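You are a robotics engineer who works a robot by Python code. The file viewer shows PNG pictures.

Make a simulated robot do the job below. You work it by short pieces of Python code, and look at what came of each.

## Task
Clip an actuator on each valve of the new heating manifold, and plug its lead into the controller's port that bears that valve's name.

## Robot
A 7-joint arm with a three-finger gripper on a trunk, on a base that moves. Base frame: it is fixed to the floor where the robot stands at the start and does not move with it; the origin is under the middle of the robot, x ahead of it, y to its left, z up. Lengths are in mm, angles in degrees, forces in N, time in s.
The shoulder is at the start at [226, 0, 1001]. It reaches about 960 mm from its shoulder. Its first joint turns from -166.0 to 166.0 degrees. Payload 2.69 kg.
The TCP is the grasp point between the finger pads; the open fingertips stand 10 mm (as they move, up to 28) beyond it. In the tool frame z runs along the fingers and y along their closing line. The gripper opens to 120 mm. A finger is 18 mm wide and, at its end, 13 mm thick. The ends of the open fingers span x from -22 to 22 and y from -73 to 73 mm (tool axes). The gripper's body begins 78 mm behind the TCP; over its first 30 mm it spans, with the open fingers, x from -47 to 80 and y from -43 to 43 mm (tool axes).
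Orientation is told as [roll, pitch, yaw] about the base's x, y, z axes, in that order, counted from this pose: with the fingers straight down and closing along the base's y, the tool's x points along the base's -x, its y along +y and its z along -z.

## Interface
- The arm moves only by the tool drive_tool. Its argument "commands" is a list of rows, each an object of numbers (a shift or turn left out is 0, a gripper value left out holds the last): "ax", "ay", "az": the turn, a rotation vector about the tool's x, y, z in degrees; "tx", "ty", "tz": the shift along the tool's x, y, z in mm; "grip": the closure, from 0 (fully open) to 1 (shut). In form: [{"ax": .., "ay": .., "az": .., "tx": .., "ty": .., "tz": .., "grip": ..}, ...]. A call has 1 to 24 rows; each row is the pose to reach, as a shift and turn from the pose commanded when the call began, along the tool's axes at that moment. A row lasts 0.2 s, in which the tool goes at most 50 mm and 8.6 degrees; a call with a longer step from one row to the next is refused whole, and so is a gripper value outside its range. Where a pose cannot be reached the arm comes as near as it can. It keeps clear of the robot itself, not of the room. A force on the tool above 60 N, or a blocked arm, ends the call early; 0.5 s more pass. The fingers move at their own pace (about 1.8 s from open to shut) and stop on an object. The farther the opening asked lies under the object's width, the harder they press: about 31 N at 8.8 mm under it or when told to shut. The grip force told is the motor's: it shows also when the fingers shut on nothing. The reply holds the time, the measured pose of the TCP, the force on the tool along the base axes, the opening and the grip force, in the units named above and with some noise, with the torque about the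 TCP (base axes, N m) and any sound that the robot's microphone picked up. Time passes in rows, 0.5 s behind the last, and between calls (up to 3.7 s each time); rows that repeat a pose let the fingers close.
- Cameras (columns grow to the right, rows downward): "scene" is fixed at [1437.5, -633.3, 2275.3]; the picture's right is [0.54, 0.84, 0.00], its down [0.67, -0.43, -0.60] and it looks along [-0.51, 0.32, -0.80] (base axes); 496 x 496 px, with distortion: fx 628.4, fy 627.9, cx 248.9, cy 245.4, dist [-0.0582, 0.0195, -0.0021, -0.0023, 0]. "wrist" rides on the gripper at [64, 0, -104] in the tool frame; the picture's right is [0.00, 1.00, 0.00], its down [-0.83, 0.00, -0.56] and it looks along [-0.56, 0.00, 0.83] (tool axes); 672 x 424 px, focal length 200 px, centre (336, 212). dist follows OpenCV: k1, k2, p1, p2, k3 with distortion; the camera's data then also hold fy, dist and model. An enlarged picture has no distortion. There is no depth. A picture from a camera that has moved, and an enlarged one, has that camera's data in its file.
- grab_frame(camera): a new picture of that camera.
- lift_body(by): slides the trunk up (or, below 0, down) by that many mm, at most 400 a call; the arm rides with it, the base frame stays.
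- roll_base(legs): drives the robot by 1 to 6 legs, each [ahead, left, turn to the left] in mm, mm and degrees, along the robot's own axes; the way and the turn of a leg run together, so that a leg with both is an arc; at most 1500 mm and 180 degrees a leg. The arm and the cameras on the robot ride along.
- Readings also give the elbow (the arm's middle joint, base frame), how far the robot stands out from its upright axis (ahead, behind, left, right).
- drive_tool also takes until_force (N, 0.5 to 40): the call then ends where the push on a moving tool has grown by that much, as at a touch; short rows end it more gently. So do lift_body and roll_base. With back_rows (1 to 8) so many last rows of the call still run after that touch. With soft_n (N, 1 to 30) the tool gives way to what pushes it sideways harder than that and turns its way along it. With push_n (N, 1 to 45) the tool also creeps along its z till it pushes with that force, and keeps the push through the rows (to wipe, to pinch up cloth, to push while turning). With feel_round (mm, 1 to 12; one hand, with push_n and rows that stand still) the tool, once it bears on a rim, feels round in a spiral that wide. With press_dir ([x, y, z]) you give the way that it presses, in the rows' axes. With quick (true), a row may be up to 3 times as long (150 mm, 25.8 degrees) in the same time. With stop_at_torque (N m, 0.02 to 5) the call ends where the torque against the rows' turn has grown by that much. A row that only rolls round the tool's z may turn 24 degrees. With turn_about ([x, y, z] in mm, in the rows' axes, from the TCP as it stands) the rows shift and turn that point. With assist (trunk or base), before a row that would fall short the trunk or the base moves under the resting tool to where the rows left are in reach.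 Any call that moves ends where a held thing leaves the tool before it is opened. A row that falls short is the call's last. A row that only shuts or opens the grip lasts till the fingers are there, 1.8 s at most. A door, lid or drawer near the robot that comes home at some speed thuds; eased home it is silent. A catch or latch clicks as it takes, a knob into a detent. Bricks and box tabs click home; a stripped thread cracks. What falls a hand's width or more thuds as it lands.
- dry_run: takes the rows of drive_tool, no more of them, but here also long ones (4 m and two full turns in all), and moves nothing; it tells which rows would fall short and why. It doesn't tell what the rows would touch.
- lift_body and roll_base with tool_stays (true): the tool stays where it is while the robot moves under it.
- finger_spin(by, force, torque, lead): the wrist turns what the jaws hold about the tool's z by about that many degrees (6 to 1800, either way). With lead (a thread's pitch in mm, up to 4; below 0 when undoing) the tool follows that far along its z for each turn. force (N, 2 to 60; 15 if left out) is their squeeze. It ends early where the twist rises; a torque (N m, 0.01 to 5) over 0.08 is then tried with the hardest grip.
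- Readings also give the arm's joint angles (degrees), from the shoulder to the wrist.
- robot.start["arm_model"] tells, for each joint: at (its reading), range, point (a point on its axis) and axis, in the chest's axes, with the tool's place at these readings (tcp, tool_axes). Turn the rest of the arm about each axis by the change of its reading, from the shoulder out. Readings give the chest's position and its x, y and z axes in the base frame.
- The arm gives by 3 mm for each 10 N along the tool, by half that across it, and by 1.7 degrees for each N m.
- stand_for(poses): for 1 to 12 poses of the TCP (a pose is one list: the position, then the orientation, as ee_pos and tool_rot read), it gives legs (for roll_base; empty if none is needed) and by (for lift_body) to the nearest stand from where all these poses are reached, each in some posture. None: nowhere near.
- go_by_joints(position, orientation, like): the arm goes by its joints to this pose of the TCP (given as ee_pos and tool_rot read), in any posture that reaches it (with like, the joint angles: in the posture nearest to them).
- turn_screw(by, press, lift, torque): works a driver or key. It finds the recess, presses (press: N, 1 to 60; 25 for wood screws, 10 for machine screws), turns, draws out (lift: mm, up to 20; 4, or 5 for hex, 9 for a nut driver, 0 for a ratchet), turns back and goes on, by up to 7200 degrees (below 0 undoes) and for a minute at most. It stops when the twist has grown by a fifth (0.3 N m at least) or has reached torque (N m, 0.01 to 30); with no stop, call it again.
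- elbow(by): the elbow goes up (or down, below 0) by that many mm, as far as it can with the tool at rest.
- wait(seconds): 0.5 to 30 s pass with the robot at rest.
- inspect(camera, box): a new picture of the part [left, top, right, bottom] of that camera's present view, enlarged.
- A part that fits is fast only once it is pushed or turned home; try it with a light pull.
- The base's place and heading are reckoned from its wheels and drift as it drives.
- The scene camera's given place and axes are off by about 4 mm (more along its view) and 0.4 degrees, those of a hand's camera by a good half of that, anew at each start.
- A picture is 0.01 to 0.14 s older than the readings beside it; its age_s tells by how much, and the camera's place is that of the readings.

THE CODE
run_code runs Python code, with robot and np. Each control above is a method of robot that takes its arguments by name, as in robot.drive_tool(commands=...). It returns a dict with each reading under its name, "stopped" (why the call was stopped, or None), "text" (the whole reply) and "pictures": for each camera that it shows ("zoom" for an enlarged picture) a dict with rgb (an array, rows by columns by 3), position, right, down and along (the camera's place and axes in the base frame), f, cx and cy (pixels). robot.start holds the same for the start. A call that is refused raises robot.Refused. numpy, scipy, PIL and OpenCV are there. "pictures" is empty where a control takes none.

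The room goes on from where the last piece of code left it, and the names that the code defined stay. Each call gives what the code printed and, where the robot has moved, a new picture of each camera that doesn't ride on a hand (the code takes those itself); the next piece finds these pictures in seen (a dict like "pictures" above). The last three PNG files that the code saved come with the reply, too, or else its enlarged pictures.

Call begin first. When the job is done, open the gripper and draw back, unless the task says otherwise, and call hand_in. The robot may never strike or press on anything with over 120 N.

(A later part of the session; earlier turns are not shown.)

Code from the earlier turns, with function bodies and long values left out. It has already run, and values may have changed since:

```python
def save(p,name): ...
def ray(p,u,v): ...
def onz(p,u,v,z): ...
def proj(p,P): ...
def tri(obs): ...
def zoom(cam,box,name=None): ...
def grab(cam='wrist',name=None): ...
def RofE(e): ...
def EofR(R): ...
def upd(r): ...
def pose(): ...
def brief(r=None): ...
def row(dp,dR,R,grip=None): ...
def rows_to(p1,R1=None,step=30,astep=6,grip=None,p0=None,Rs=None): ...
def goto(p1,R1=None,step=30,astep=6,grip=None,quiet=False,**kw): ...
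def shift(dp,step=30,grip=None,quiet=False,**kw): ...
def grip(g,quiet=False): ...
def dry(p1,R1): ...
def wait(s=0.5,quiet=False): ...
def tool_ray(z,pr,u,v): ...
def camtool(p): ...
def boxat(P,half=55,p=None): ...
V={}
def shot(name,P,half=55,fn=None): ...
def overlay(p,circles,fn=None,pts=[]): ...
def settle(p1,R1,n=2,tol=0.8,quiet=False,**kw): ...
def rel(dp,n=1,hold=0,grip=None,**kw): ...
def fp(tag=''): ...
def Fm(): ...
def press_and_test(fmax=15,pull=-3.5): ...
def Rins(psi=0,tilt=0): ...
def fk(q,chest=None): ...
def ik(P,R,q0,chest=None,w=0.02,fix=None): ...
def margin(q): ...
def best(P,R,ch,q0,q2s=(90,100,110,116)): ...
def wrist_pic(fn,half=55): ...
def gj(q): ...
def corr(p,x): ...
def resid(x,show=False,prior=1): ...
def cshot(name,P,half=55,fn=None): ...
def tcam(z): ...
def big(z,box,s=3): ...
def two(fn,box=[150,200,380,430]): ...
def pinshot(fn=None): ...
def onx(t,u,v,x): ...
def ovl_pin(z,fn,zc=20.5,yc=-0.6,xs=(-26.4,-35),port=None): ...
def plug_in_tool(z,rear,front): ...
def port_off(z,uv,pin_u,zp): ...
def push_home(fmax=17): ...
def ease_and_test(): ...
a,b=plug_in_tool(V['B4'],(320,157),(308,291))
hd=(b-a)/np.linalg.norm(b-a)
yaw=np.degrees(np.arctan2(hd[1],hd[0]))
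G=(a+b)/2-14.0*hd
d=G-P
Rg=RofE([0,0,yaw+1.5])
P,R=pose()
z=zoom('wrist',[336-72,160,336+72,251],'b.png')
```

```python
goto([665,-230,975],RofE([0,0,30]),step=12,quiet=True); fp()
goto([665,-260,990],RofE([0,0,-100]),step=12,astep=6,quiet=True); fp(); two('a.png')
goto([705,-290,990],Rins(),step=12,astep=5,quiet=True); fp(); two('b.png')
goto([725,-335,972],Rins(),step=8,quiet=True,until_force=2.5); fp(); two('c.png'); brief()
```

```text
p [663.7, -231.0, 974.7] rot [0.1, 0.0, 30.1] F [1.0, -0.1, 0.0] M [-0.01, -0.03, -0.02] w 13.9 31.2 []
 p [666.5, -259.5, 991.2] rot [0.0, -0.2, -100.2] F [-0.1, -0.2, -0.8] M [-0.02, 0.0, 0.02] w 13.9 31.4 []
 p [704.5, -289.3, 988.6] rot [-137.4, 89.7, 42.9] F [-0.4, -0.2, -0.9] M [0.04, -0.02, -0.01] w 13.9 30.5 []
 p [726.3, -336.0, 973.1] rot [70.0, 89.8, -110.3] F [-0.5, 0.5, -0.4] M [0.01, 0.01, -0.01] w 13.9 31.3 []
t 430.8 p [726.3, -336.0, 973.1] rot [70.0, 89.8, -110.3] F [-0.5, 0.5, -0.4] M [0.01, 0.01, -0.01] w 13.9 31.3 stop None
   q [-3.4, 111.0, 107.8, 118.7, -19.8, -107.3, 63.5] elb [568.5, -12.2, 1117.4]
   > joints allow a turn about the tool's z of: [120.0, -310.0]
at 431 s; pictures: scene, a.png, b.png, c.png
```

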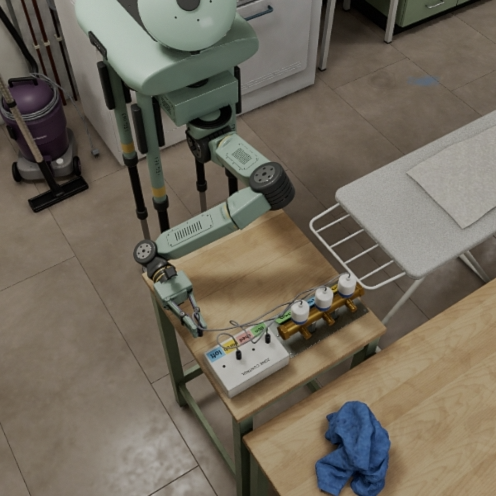

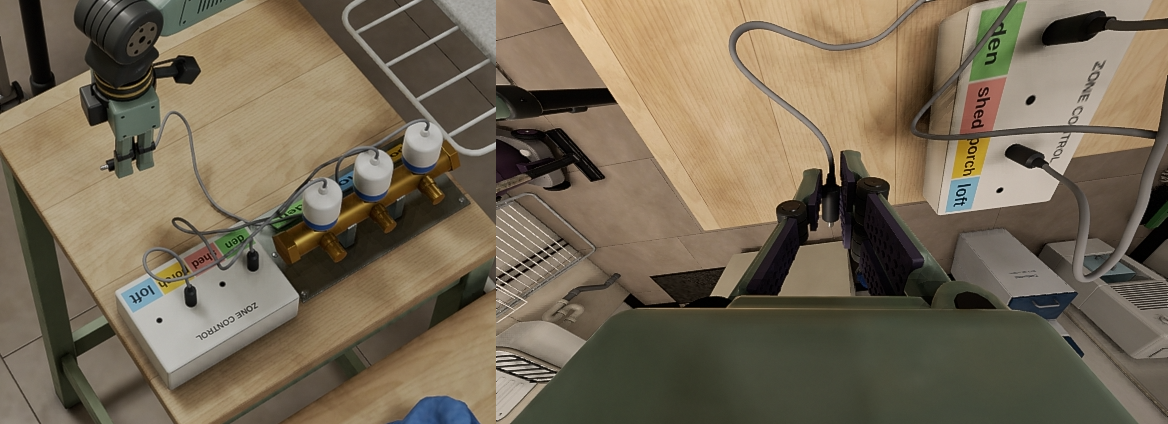

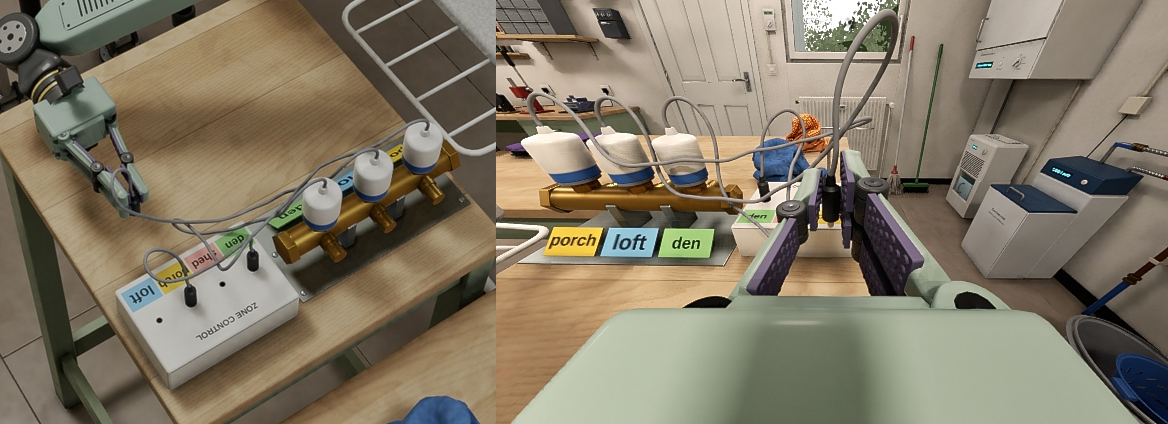

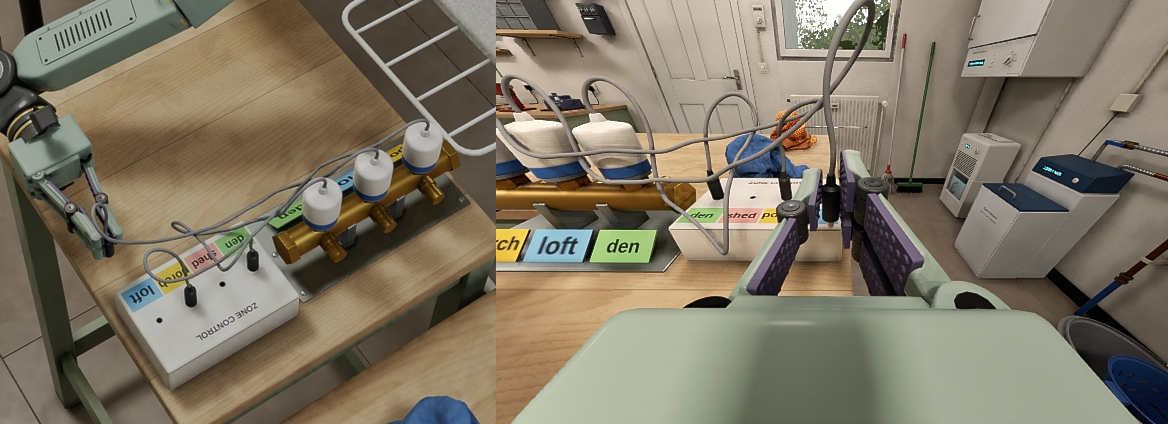

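```python
goto([775,-332,966],Rins(),step=6,quiet=True,until_force=2.5); fp(); two('a.png')
goto([811,-327,961],Rins(),step=4,quiet=True,until_force=2.5); wait(0.5,True); fp(); two('b.png')
z=pinshot('c.png'); V['k1']=z
```

```text
p [773.3, -330.8, 965.6] rot [-167.0, 89.7, 13.2] F [0.6, -0.2, -0.2] M [0.03, -0.02, 0.01] w 13.9 31.2 []
 p [810.5, -327.9, 960.7] rot [3.5, 89.8, -176.6] F [-0.14, 0.19, 0.02] M [0.03, 0.01, 0.0] w 13.9 30.8 []
at 436 s; pictures: scene, a.png, b.png, c.png
```

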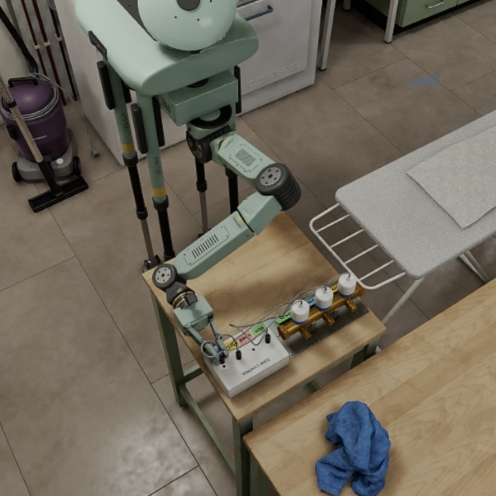

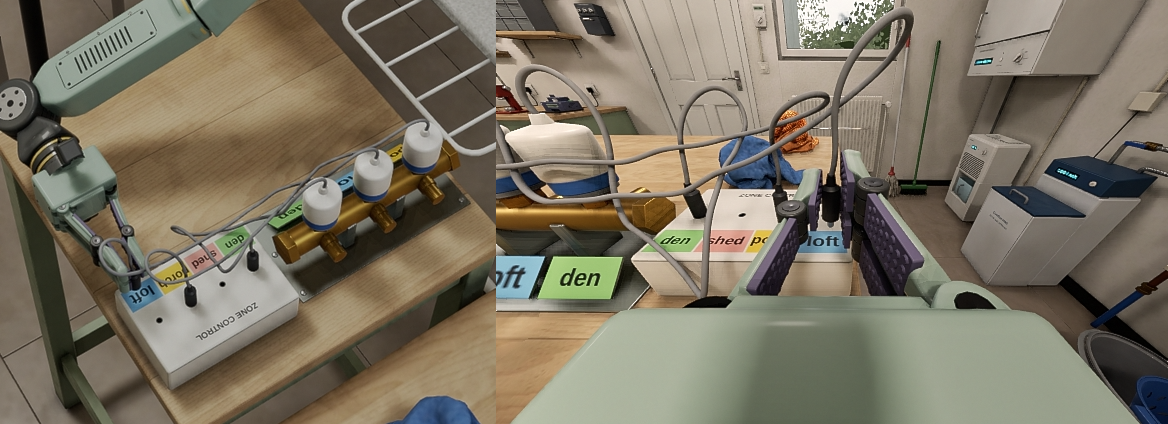

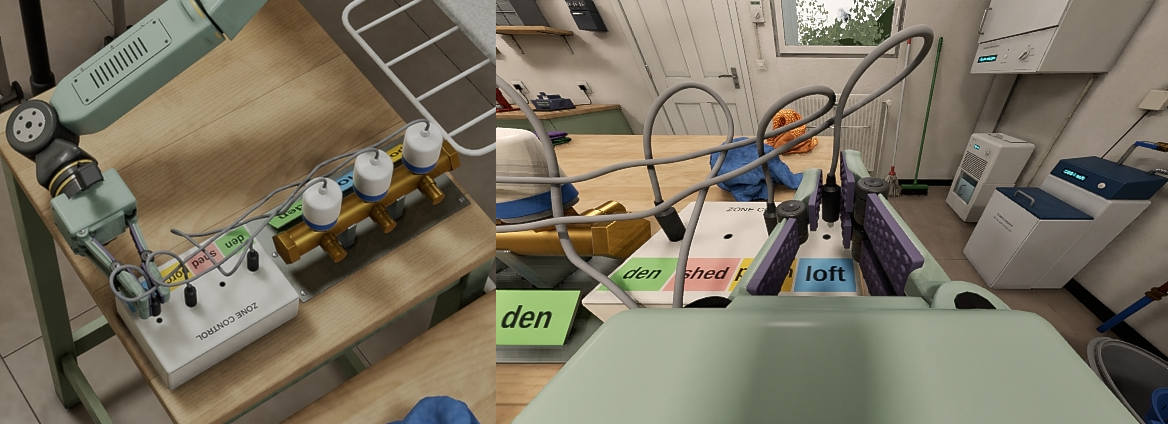

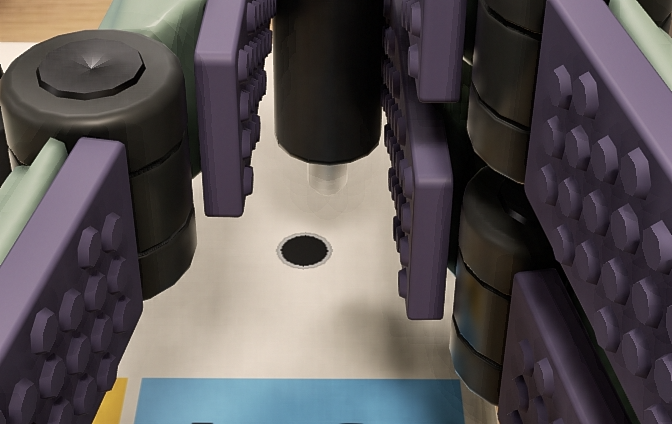

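```python
d=port_off(V['k1'],(304.5,251),327.5,21.0)
rel([d[0],d[1],953.5-pose()[0][2]],4,3,until_force=3); fp()
z=pinshot('a.png'); V['k2']=z
```

```text
port in tool [-49.    -4.07  20.5 ] pin y -0.7368343782681128 move [-0.49  3.33  0.  ]
 p [811.4, -325.0, 954.1] rot [5.6, 89.9, -174.5] F [-0.32, 0.03, 0.27] M [0.01, -0.01, -0.01] w 13.9 30.7 []
at 438 s; pictures: scene, a.png
```

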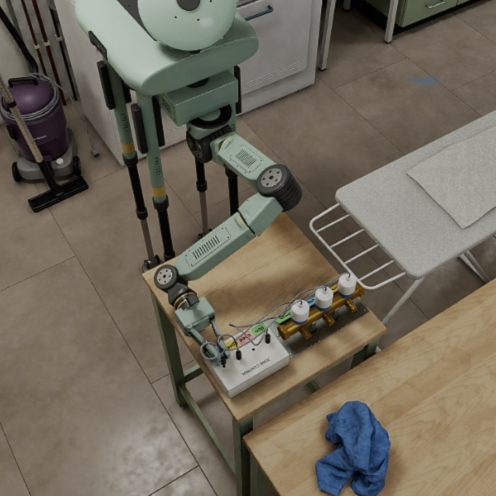

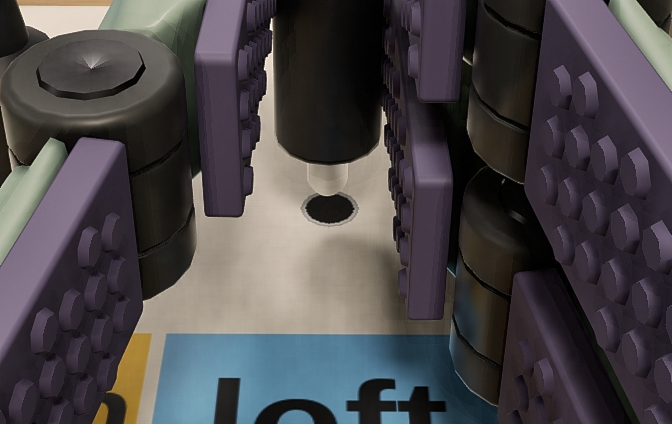

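```python
d=port_off(V['k2'],(329.5,209),327.5,21.0)
rel([d[0]*0.5,d[1],-11],11,until_force=4); fp()
wait(0.5,True); fp()
z=pinshot('b.png')
```

```text
port in tool [-42.4   -0.5   21.88] pin y -0.7368343782681128 move [ 0.88 -0.24 -0.  ]
 p [812.2, -325.9, 947.0] rot [-166.5, 89.8, 13.4] F [0.2, -0.6, 1.1] M [0.02, -0.05, -0.02] w 13.9 30.9 ["stopped in row 10: the force on the tool changed by as much as was asked; the commanded pose now lies on the row's line, as far along as the tool got"]
 p [812.1, -326.3, 947.1] rot [-160.1, 89.7, 19.9] F [0.61, 0.35, 0.59] M [0.04, -0.03, 0.01] w 13.9 30.8 []
at 441 s; pictures: scene, b.png
```

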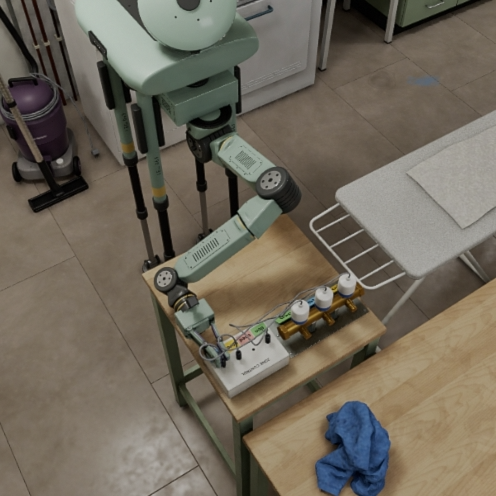

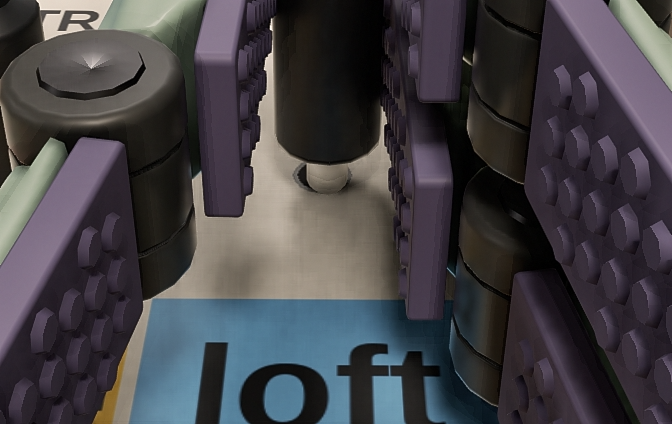

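```python
rel([0,1.0,-0.5],1,3); fp()
z=pinshot('a.png')
rel([0,0,-1.5],2,3); fp()
rel([0,0,-1.5],2,3); fp()
z=pinshot('b.png')
```

```text
p [812.2, -325.6, 947.1] rot [60.9, 89.7, -119.1] F [2.17, -1.29, 2.75] M [-0.09, -0.12, -0.06] w 13.9 31.1 []
 p [812.1, -325.5, 946.9] rot [92.2, 89.8, -87.6] F [2.36, -1.49, 3.93] M [-0.06, -0.17, 0.01] w 13.9 31.1 []
 p [811.5, -325.2, 948.0] rot [144.5, 89.4, -35.8] F [2.25, -2.17, 7.17] M [-0.07, -0.21, -0.06] w 13.9 31.4 []
at 444 s; pictures: scene, a.png, b.png
```

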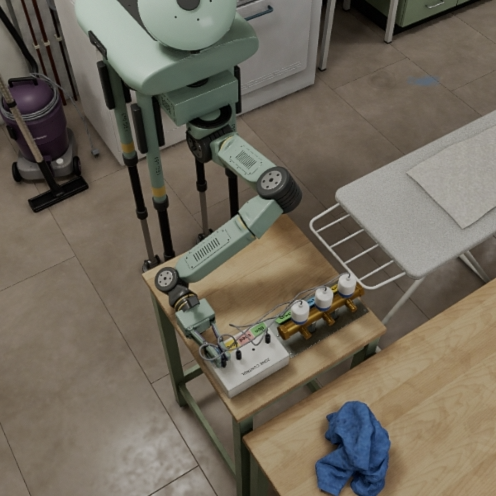

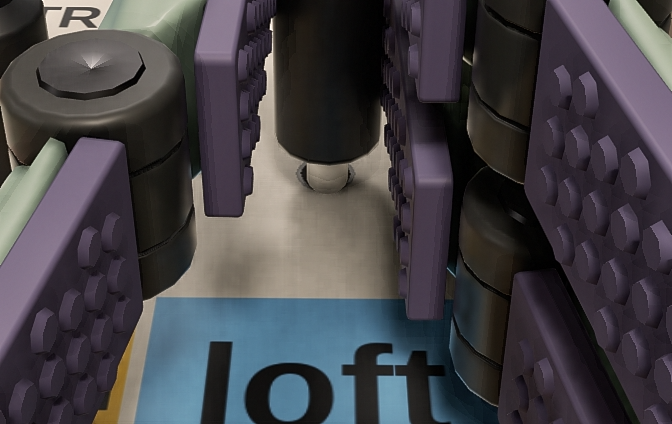

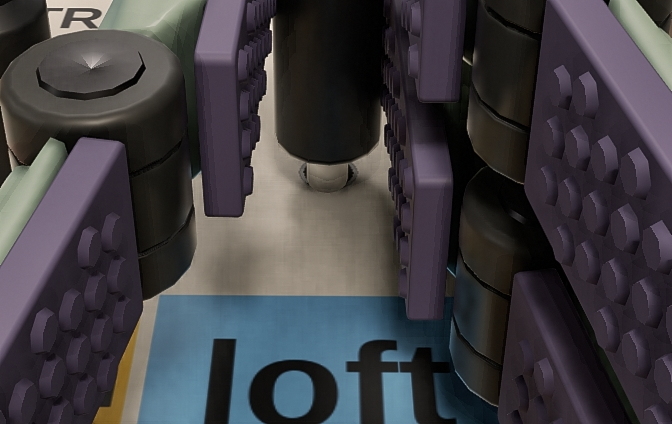

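```python
rel([1.3,-0.4,1.5],2,3); fp()
z=pinshot('a.png')
rel([0,0,-1.5],2,3); fp()
z=pinshot('b.png')
```

```text
p [812.2, -325.4, 945.3] rot [54.2, 89.8, -125.8] F [0.52, -1.09, 2.41] M [-0.04, -0.05, -0.02] w 13.9 30.8 []
 p [812.1, -325.5, 945.2] rot [126.9, 89.9, -53.3] F [0.32, -0.25, 4.2] M [0.0, -0.1, -0.02] w 13.9 30.9 []
at 446 s; pictures: scene, a.png, b.png
```

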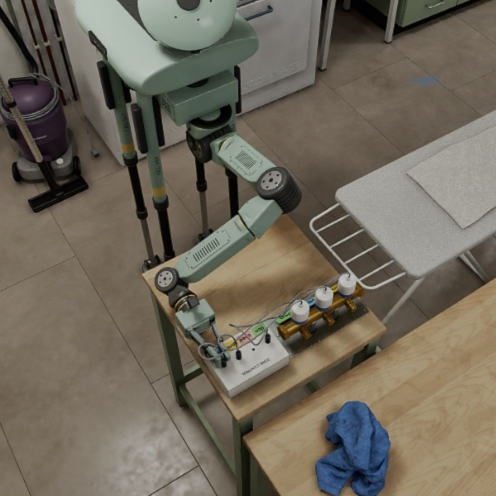

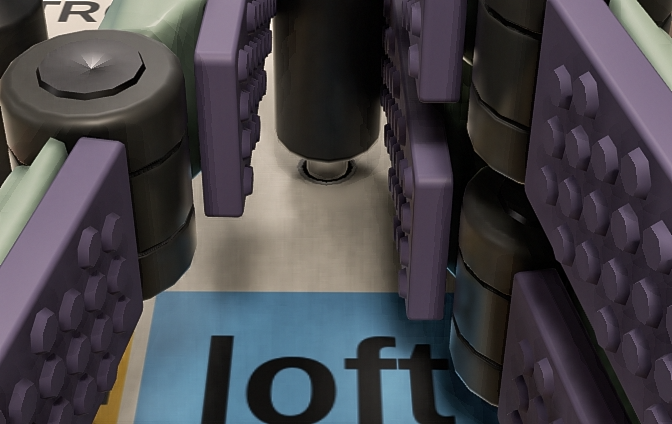

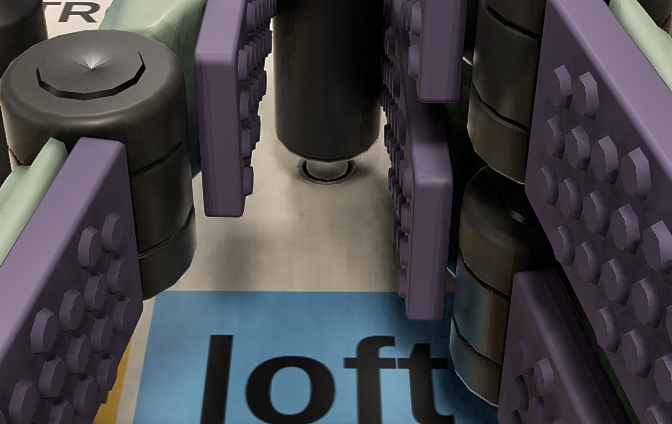

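```python
print(push_home())
z=pinshot('a.png')
```

```text
down p [812.1, -325.8, 943.6] rot [160.9, 89.7, -19.4] F [0.33, 0.24, 6.36] M [0.06, -0.18, 0.0] w 13.9 30.8 []
down p [812.0, -325.8, 943.2] rot [163.7, 89.5, -16.4] F [0.47, 0.38, 7.11] M [0.02, -0.2, -0.03] w 13.9 30.7 []
down p [812.4, -325.3, 943.0] rot [152.9, 89.4, -27.3] F [-0.22, -1.46, 8.81] M [-0.03, -0.18, -0.02] w 13.9 30.2 []
down p [811.3, -324.7, 942.8] rot [153.8, 89.4, -26.3] F [-0.08, -1.31, 10.58] M [0.0, -0.26, -0.02] w 13.9 31.3 []
down p [811.6, -325.1, 940.5] rot [160.7, 89.5, -19.3] F [1.47, 0.0, 9.4] M [-0.02, -0.23, -0.03] w 13.9 30.9 []
down p [812.3, -325.4, 939.5] rot [169.4, 89.6, -10.6] F [-0.89, 1.63, 9.74] M [0.09, -0.18, 0.03] w 13.9 31.1 ['heard: snap']
down p [812.2, -325.3, 939.4] rot [161.0, 89.2, -19.1] F [1.11, 0.21, 11.81] M [0.01, -0.25, 0.01] w 13.9 30.7 []
down p [812.0, -325.3, 939.3] rot [161.5, 89.1, -18.5] F [1.21, 0.3, 14.74] M [0.01, -0.32, 0.03] w 13.9 30.9 []
down p [811.9, -325.3, 939.2] rot [161.1, 88.9, -18.9] F [1.64, 0.87, 16.49] M [-0.01, -0.34, 0.0] w 13.9 31.2 []
down p [812.0, -325.4, 939.2] rot [163.4, 88.9, -16.6] F [-0.5, 1.92, 18.08] M [0.02, -0.31, 0.07] w 13.9 31.2 []
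True
at 457 s; pictures: scene, a.png
```

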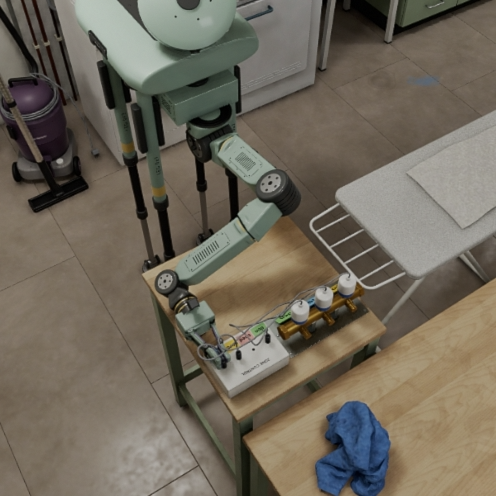

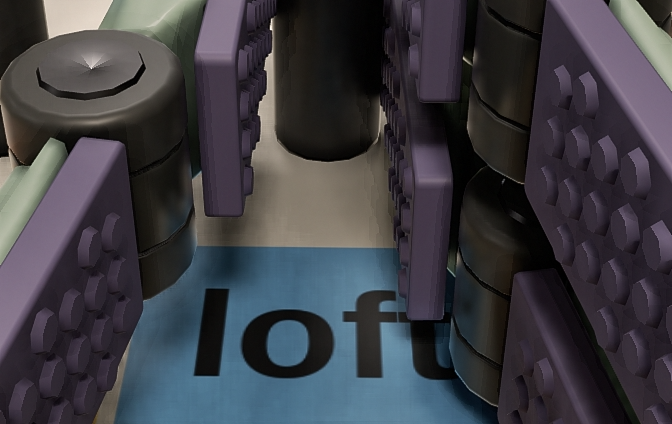

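```python
ease_and_test()
grip(0.81,True); fp('open')
z=pinshot('a.png')
rel([-3,0,3],2,1,until_force=4); fp()
rel([-45,0,1],9,0,until_force=3); fp(); two('b.png')
rel([-50,0,5],9,0,until_force=3); fp(); two('c.png')
```

```text
up p [812.0, -325.4, 939.3] rot [164.2, 89.2, -15.7] F [-0.39, 1.8, 17.1] M [0.06, -0.28, 0.05] w 13.9 30.8 []
up p [812.1, -325.3, 939.3] rot [159.6, 89.2, -20.3] F [1.81, 0.01, 13.35] M [-0.03, -0.31, 0.06] w 13.9 31.3 []
up p [812.3, -325.4, 939.5] rot [154.5, 89.6, -25.6] F [1.36, -0.04, 8.17] M [-0.01, -0.15, 0.01] w 13.9 31.3 []
up p [812.5, -325.4, 939.5] rot [135.2, 89.9, -44.8] F [1.04, -0.02, 5.12] M [-0.03, -0.11, -0.02] w 13.9 30.7 []
up p [812.7, -325.4, 939.7] rot [10.3, 89.8, -169.7] F [0.72, 0.22, 0.79] M [0.0, -0.05, -0.04] w 13.9 31.1 []
up p [812.8, -325.5, 939.7] rot [1.9, 89.7, -178.1] F [0.47, -0.16, -1.71] M [-0.01, 0.07, -0.02] w 13.9 31.2 []
up p [812.8, -325.5, 939.8] rot [1.7, 89.6, -178.4] F [-0.44, 0.04, -3.69] M [0.02, 0.05, 0.0] w 13.9 31.1 []
relax p [812.6, -325.5, 939.6] rot [16.3, 89.8, -163.7] F [-0.39, 0.15, 0.83] M [0.04, -0.03, 0.03] w 13.9 30.8 []
open p [812.5, -325.4, 938.6] rot [13.7, 89.7, -166.3] F [0.16, -0.07, 0.98] M [0.0, 0.0, 0.02] w 23.1 0.1 []
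 p [810.2, -324.8, 942.6] rot [26.1, 89.9, -153.9] F [0.8, -0.2, -0.2] M [0.01, -0.01, 0.03] w 23.1 0.0 []
 p [764.0, -325.1, 941.7] rot [17.9, 89.7, -162.2] F [0.0, -0.3, 0.5] M [-0.01, -0.01, -0.01] w 23.1 0.2 []
 p [713.7, -324.8, 946.0] rot [12.7, 89.8, -167.5] F [0.6, -0.1, 0.1] M [-0.02, -0.01, -0.01] w 23.1 0.2 []
at 472 s; pictures: scene, a.png, b.png, c.png
```

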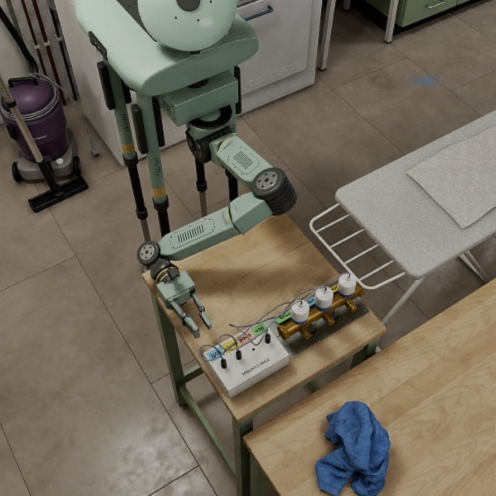

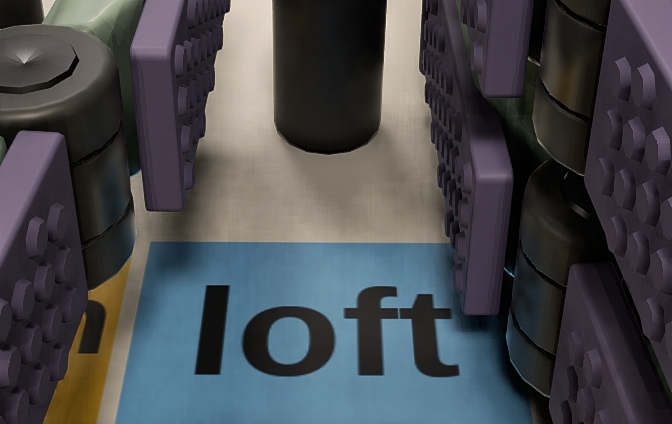

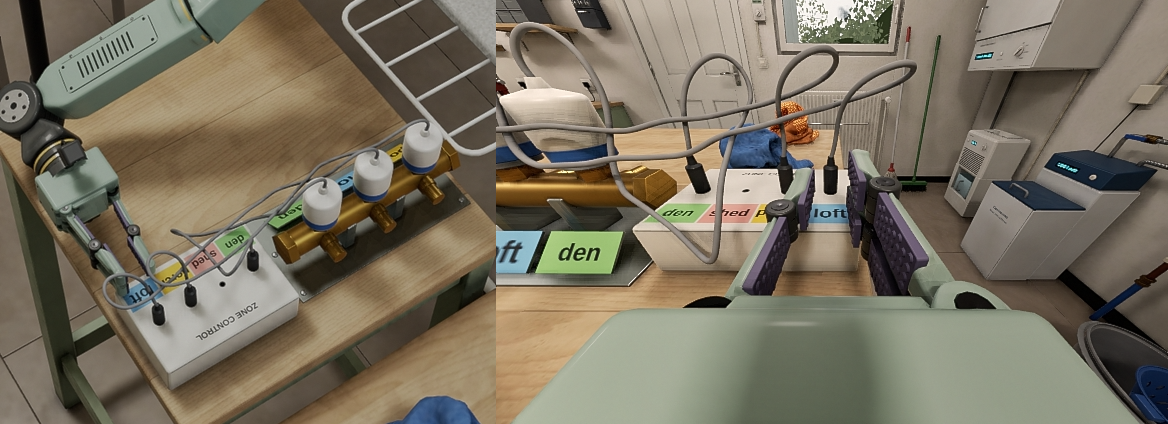

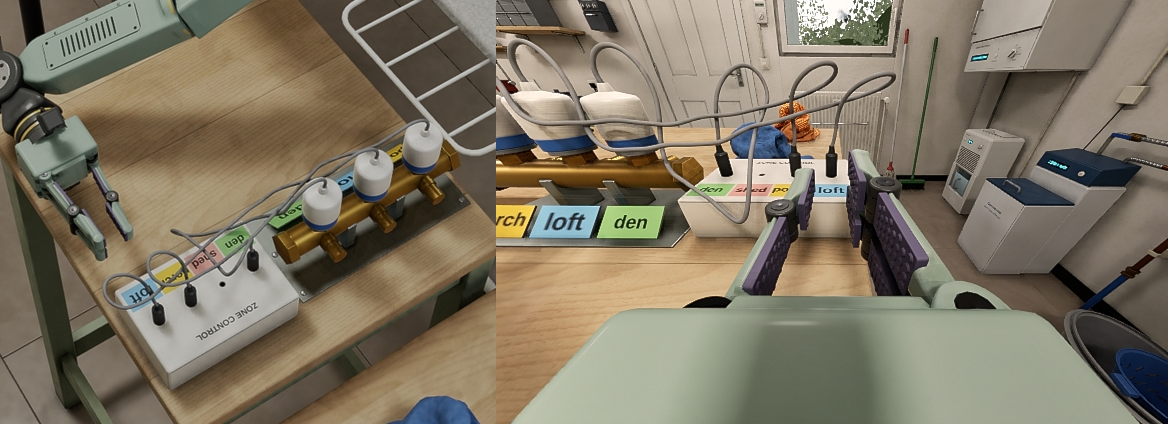

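```python
goto([690,-290,955],Rins(),step=12,quiet=True); fp()
goto([680,-255,950],Rins(),step=12,grip=0,quiet=True); wait(1.5,True); fp()
z=cshot('f1',[833,-263,925],45,'a.png')
goto([680,-120,950],Rins(),step=15,quiet=True); wait(0.5,True); brief()
z=cshot('f2',[833,-37,960],60,'b.png')
save(V['f2w'],'c.png')
```

```text
p [691.3, -290.8, 956.8] rot [40.7, 89.9, -139.4] F [-1.2, -0.3, 0.2] M [0.01, 0.01, 0.01] w 23.1 0.0 []
 p [680.3, -255.0, 949.7] rot [-109.2, 89.7, 70.8] F [0.17, -0.1, 0.06] M [0.04, 0.01, -0.01] w 119.4 0.1 []
t 478.4 p [680.4, -154.8, 949.3] rot [31.8, 89.8, -147.6] F [-0.4, -0.7, -1.0] M [-0.01, 0.0, 0.01] w 119.4 0.1 stop None
   q [-32.5, 110.2, 107.6, 146.7, -7.5, -109.8, 61.6] elb [530.3, 155.8, 1113.4]
   > mean force: [-0.15, -0.04, -0.08]
at 478 s; pictures: scene, a.png, b.png, c.png
```

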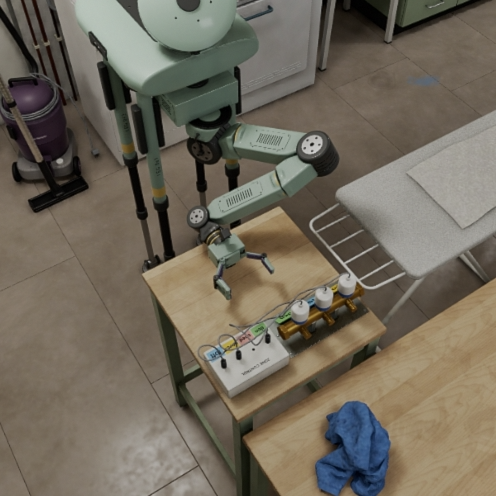

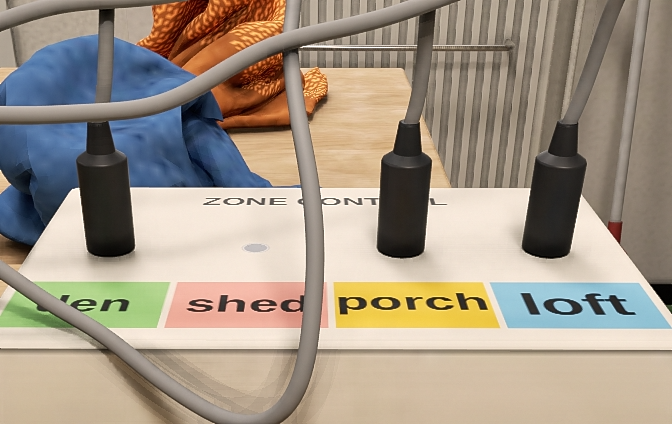

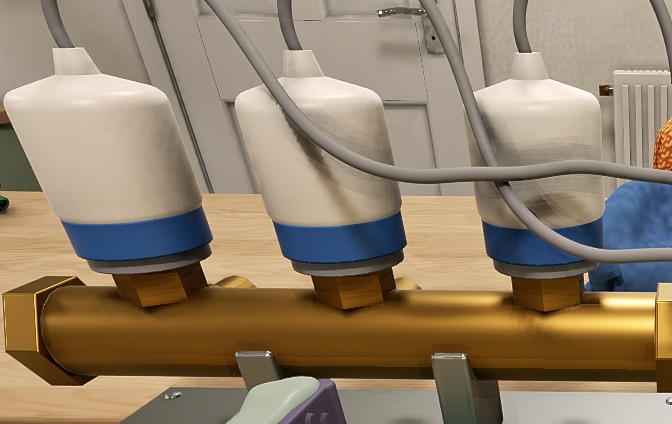

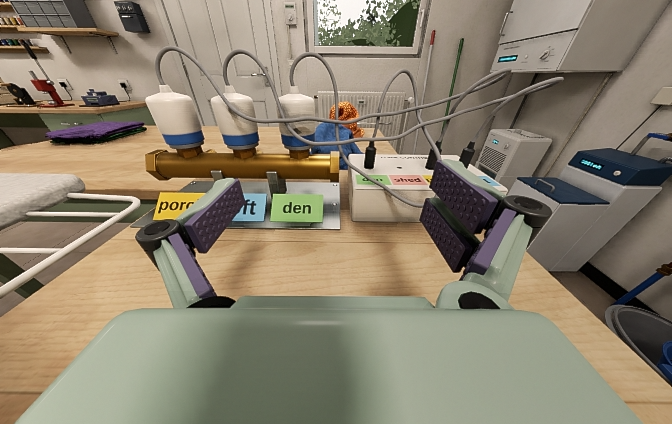

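```python
goto([680,-230,1010],Rins(),step=15,quiet=True); fp()
goto([560,-270,1060],RofE([0,0,-150]),astep=7,step=20,quiet=True); fp()
goto([480,-270,1080],RofE([0,0,-150]),step=20,quiet=True); wait(3)
zoom('scene',[190,265,375,410],'a.png')
grab('wrist','b.png')
```

```text
p [680.0, -230.4, 1009.8] rot [-94.7, 89.7, 85.4] F [0.9, 0.8, 0.2] M [-0.01, -0.03, 0.0] w 119.4 0.1 []
 p [558.3, -267.9, 1060.2] rot [0.2, 0.2, -150.3] F [-0.7, -0.6, 0.1] M [-0.01, -0.01, -0.03] w 119.4 0.0 []
t 487.7 p [482.2, -269.6, 1079.9] rot [0.2, -0.1, -149.9] F [-0.2, 0.2, 0.0] M [0.03, -0.01, -0.03] w 119.4 0.1 stop None
   q [-16.3, 116.2, 57.8, 106.6, -126.3, -109.1, 45.5] elb [536.3, 60.1, 1175.6]
   > mean force: [0.12, 0.05, 0.05]
at 488 s; pictures: scene, a.png, b.png
```

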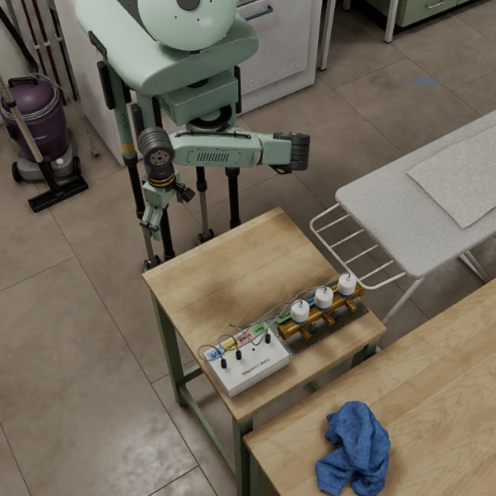

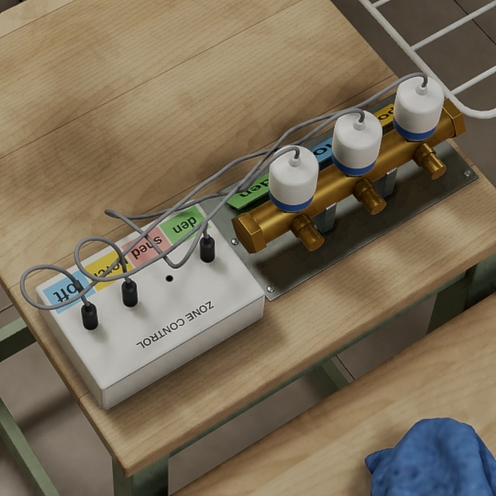

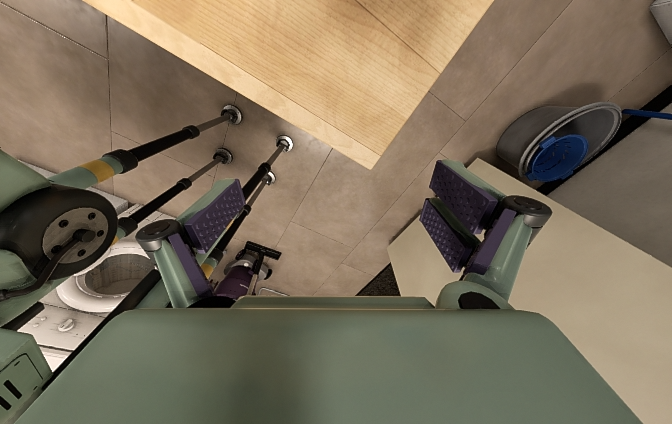

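Request:
hand_in()

```text
Handed in.
```

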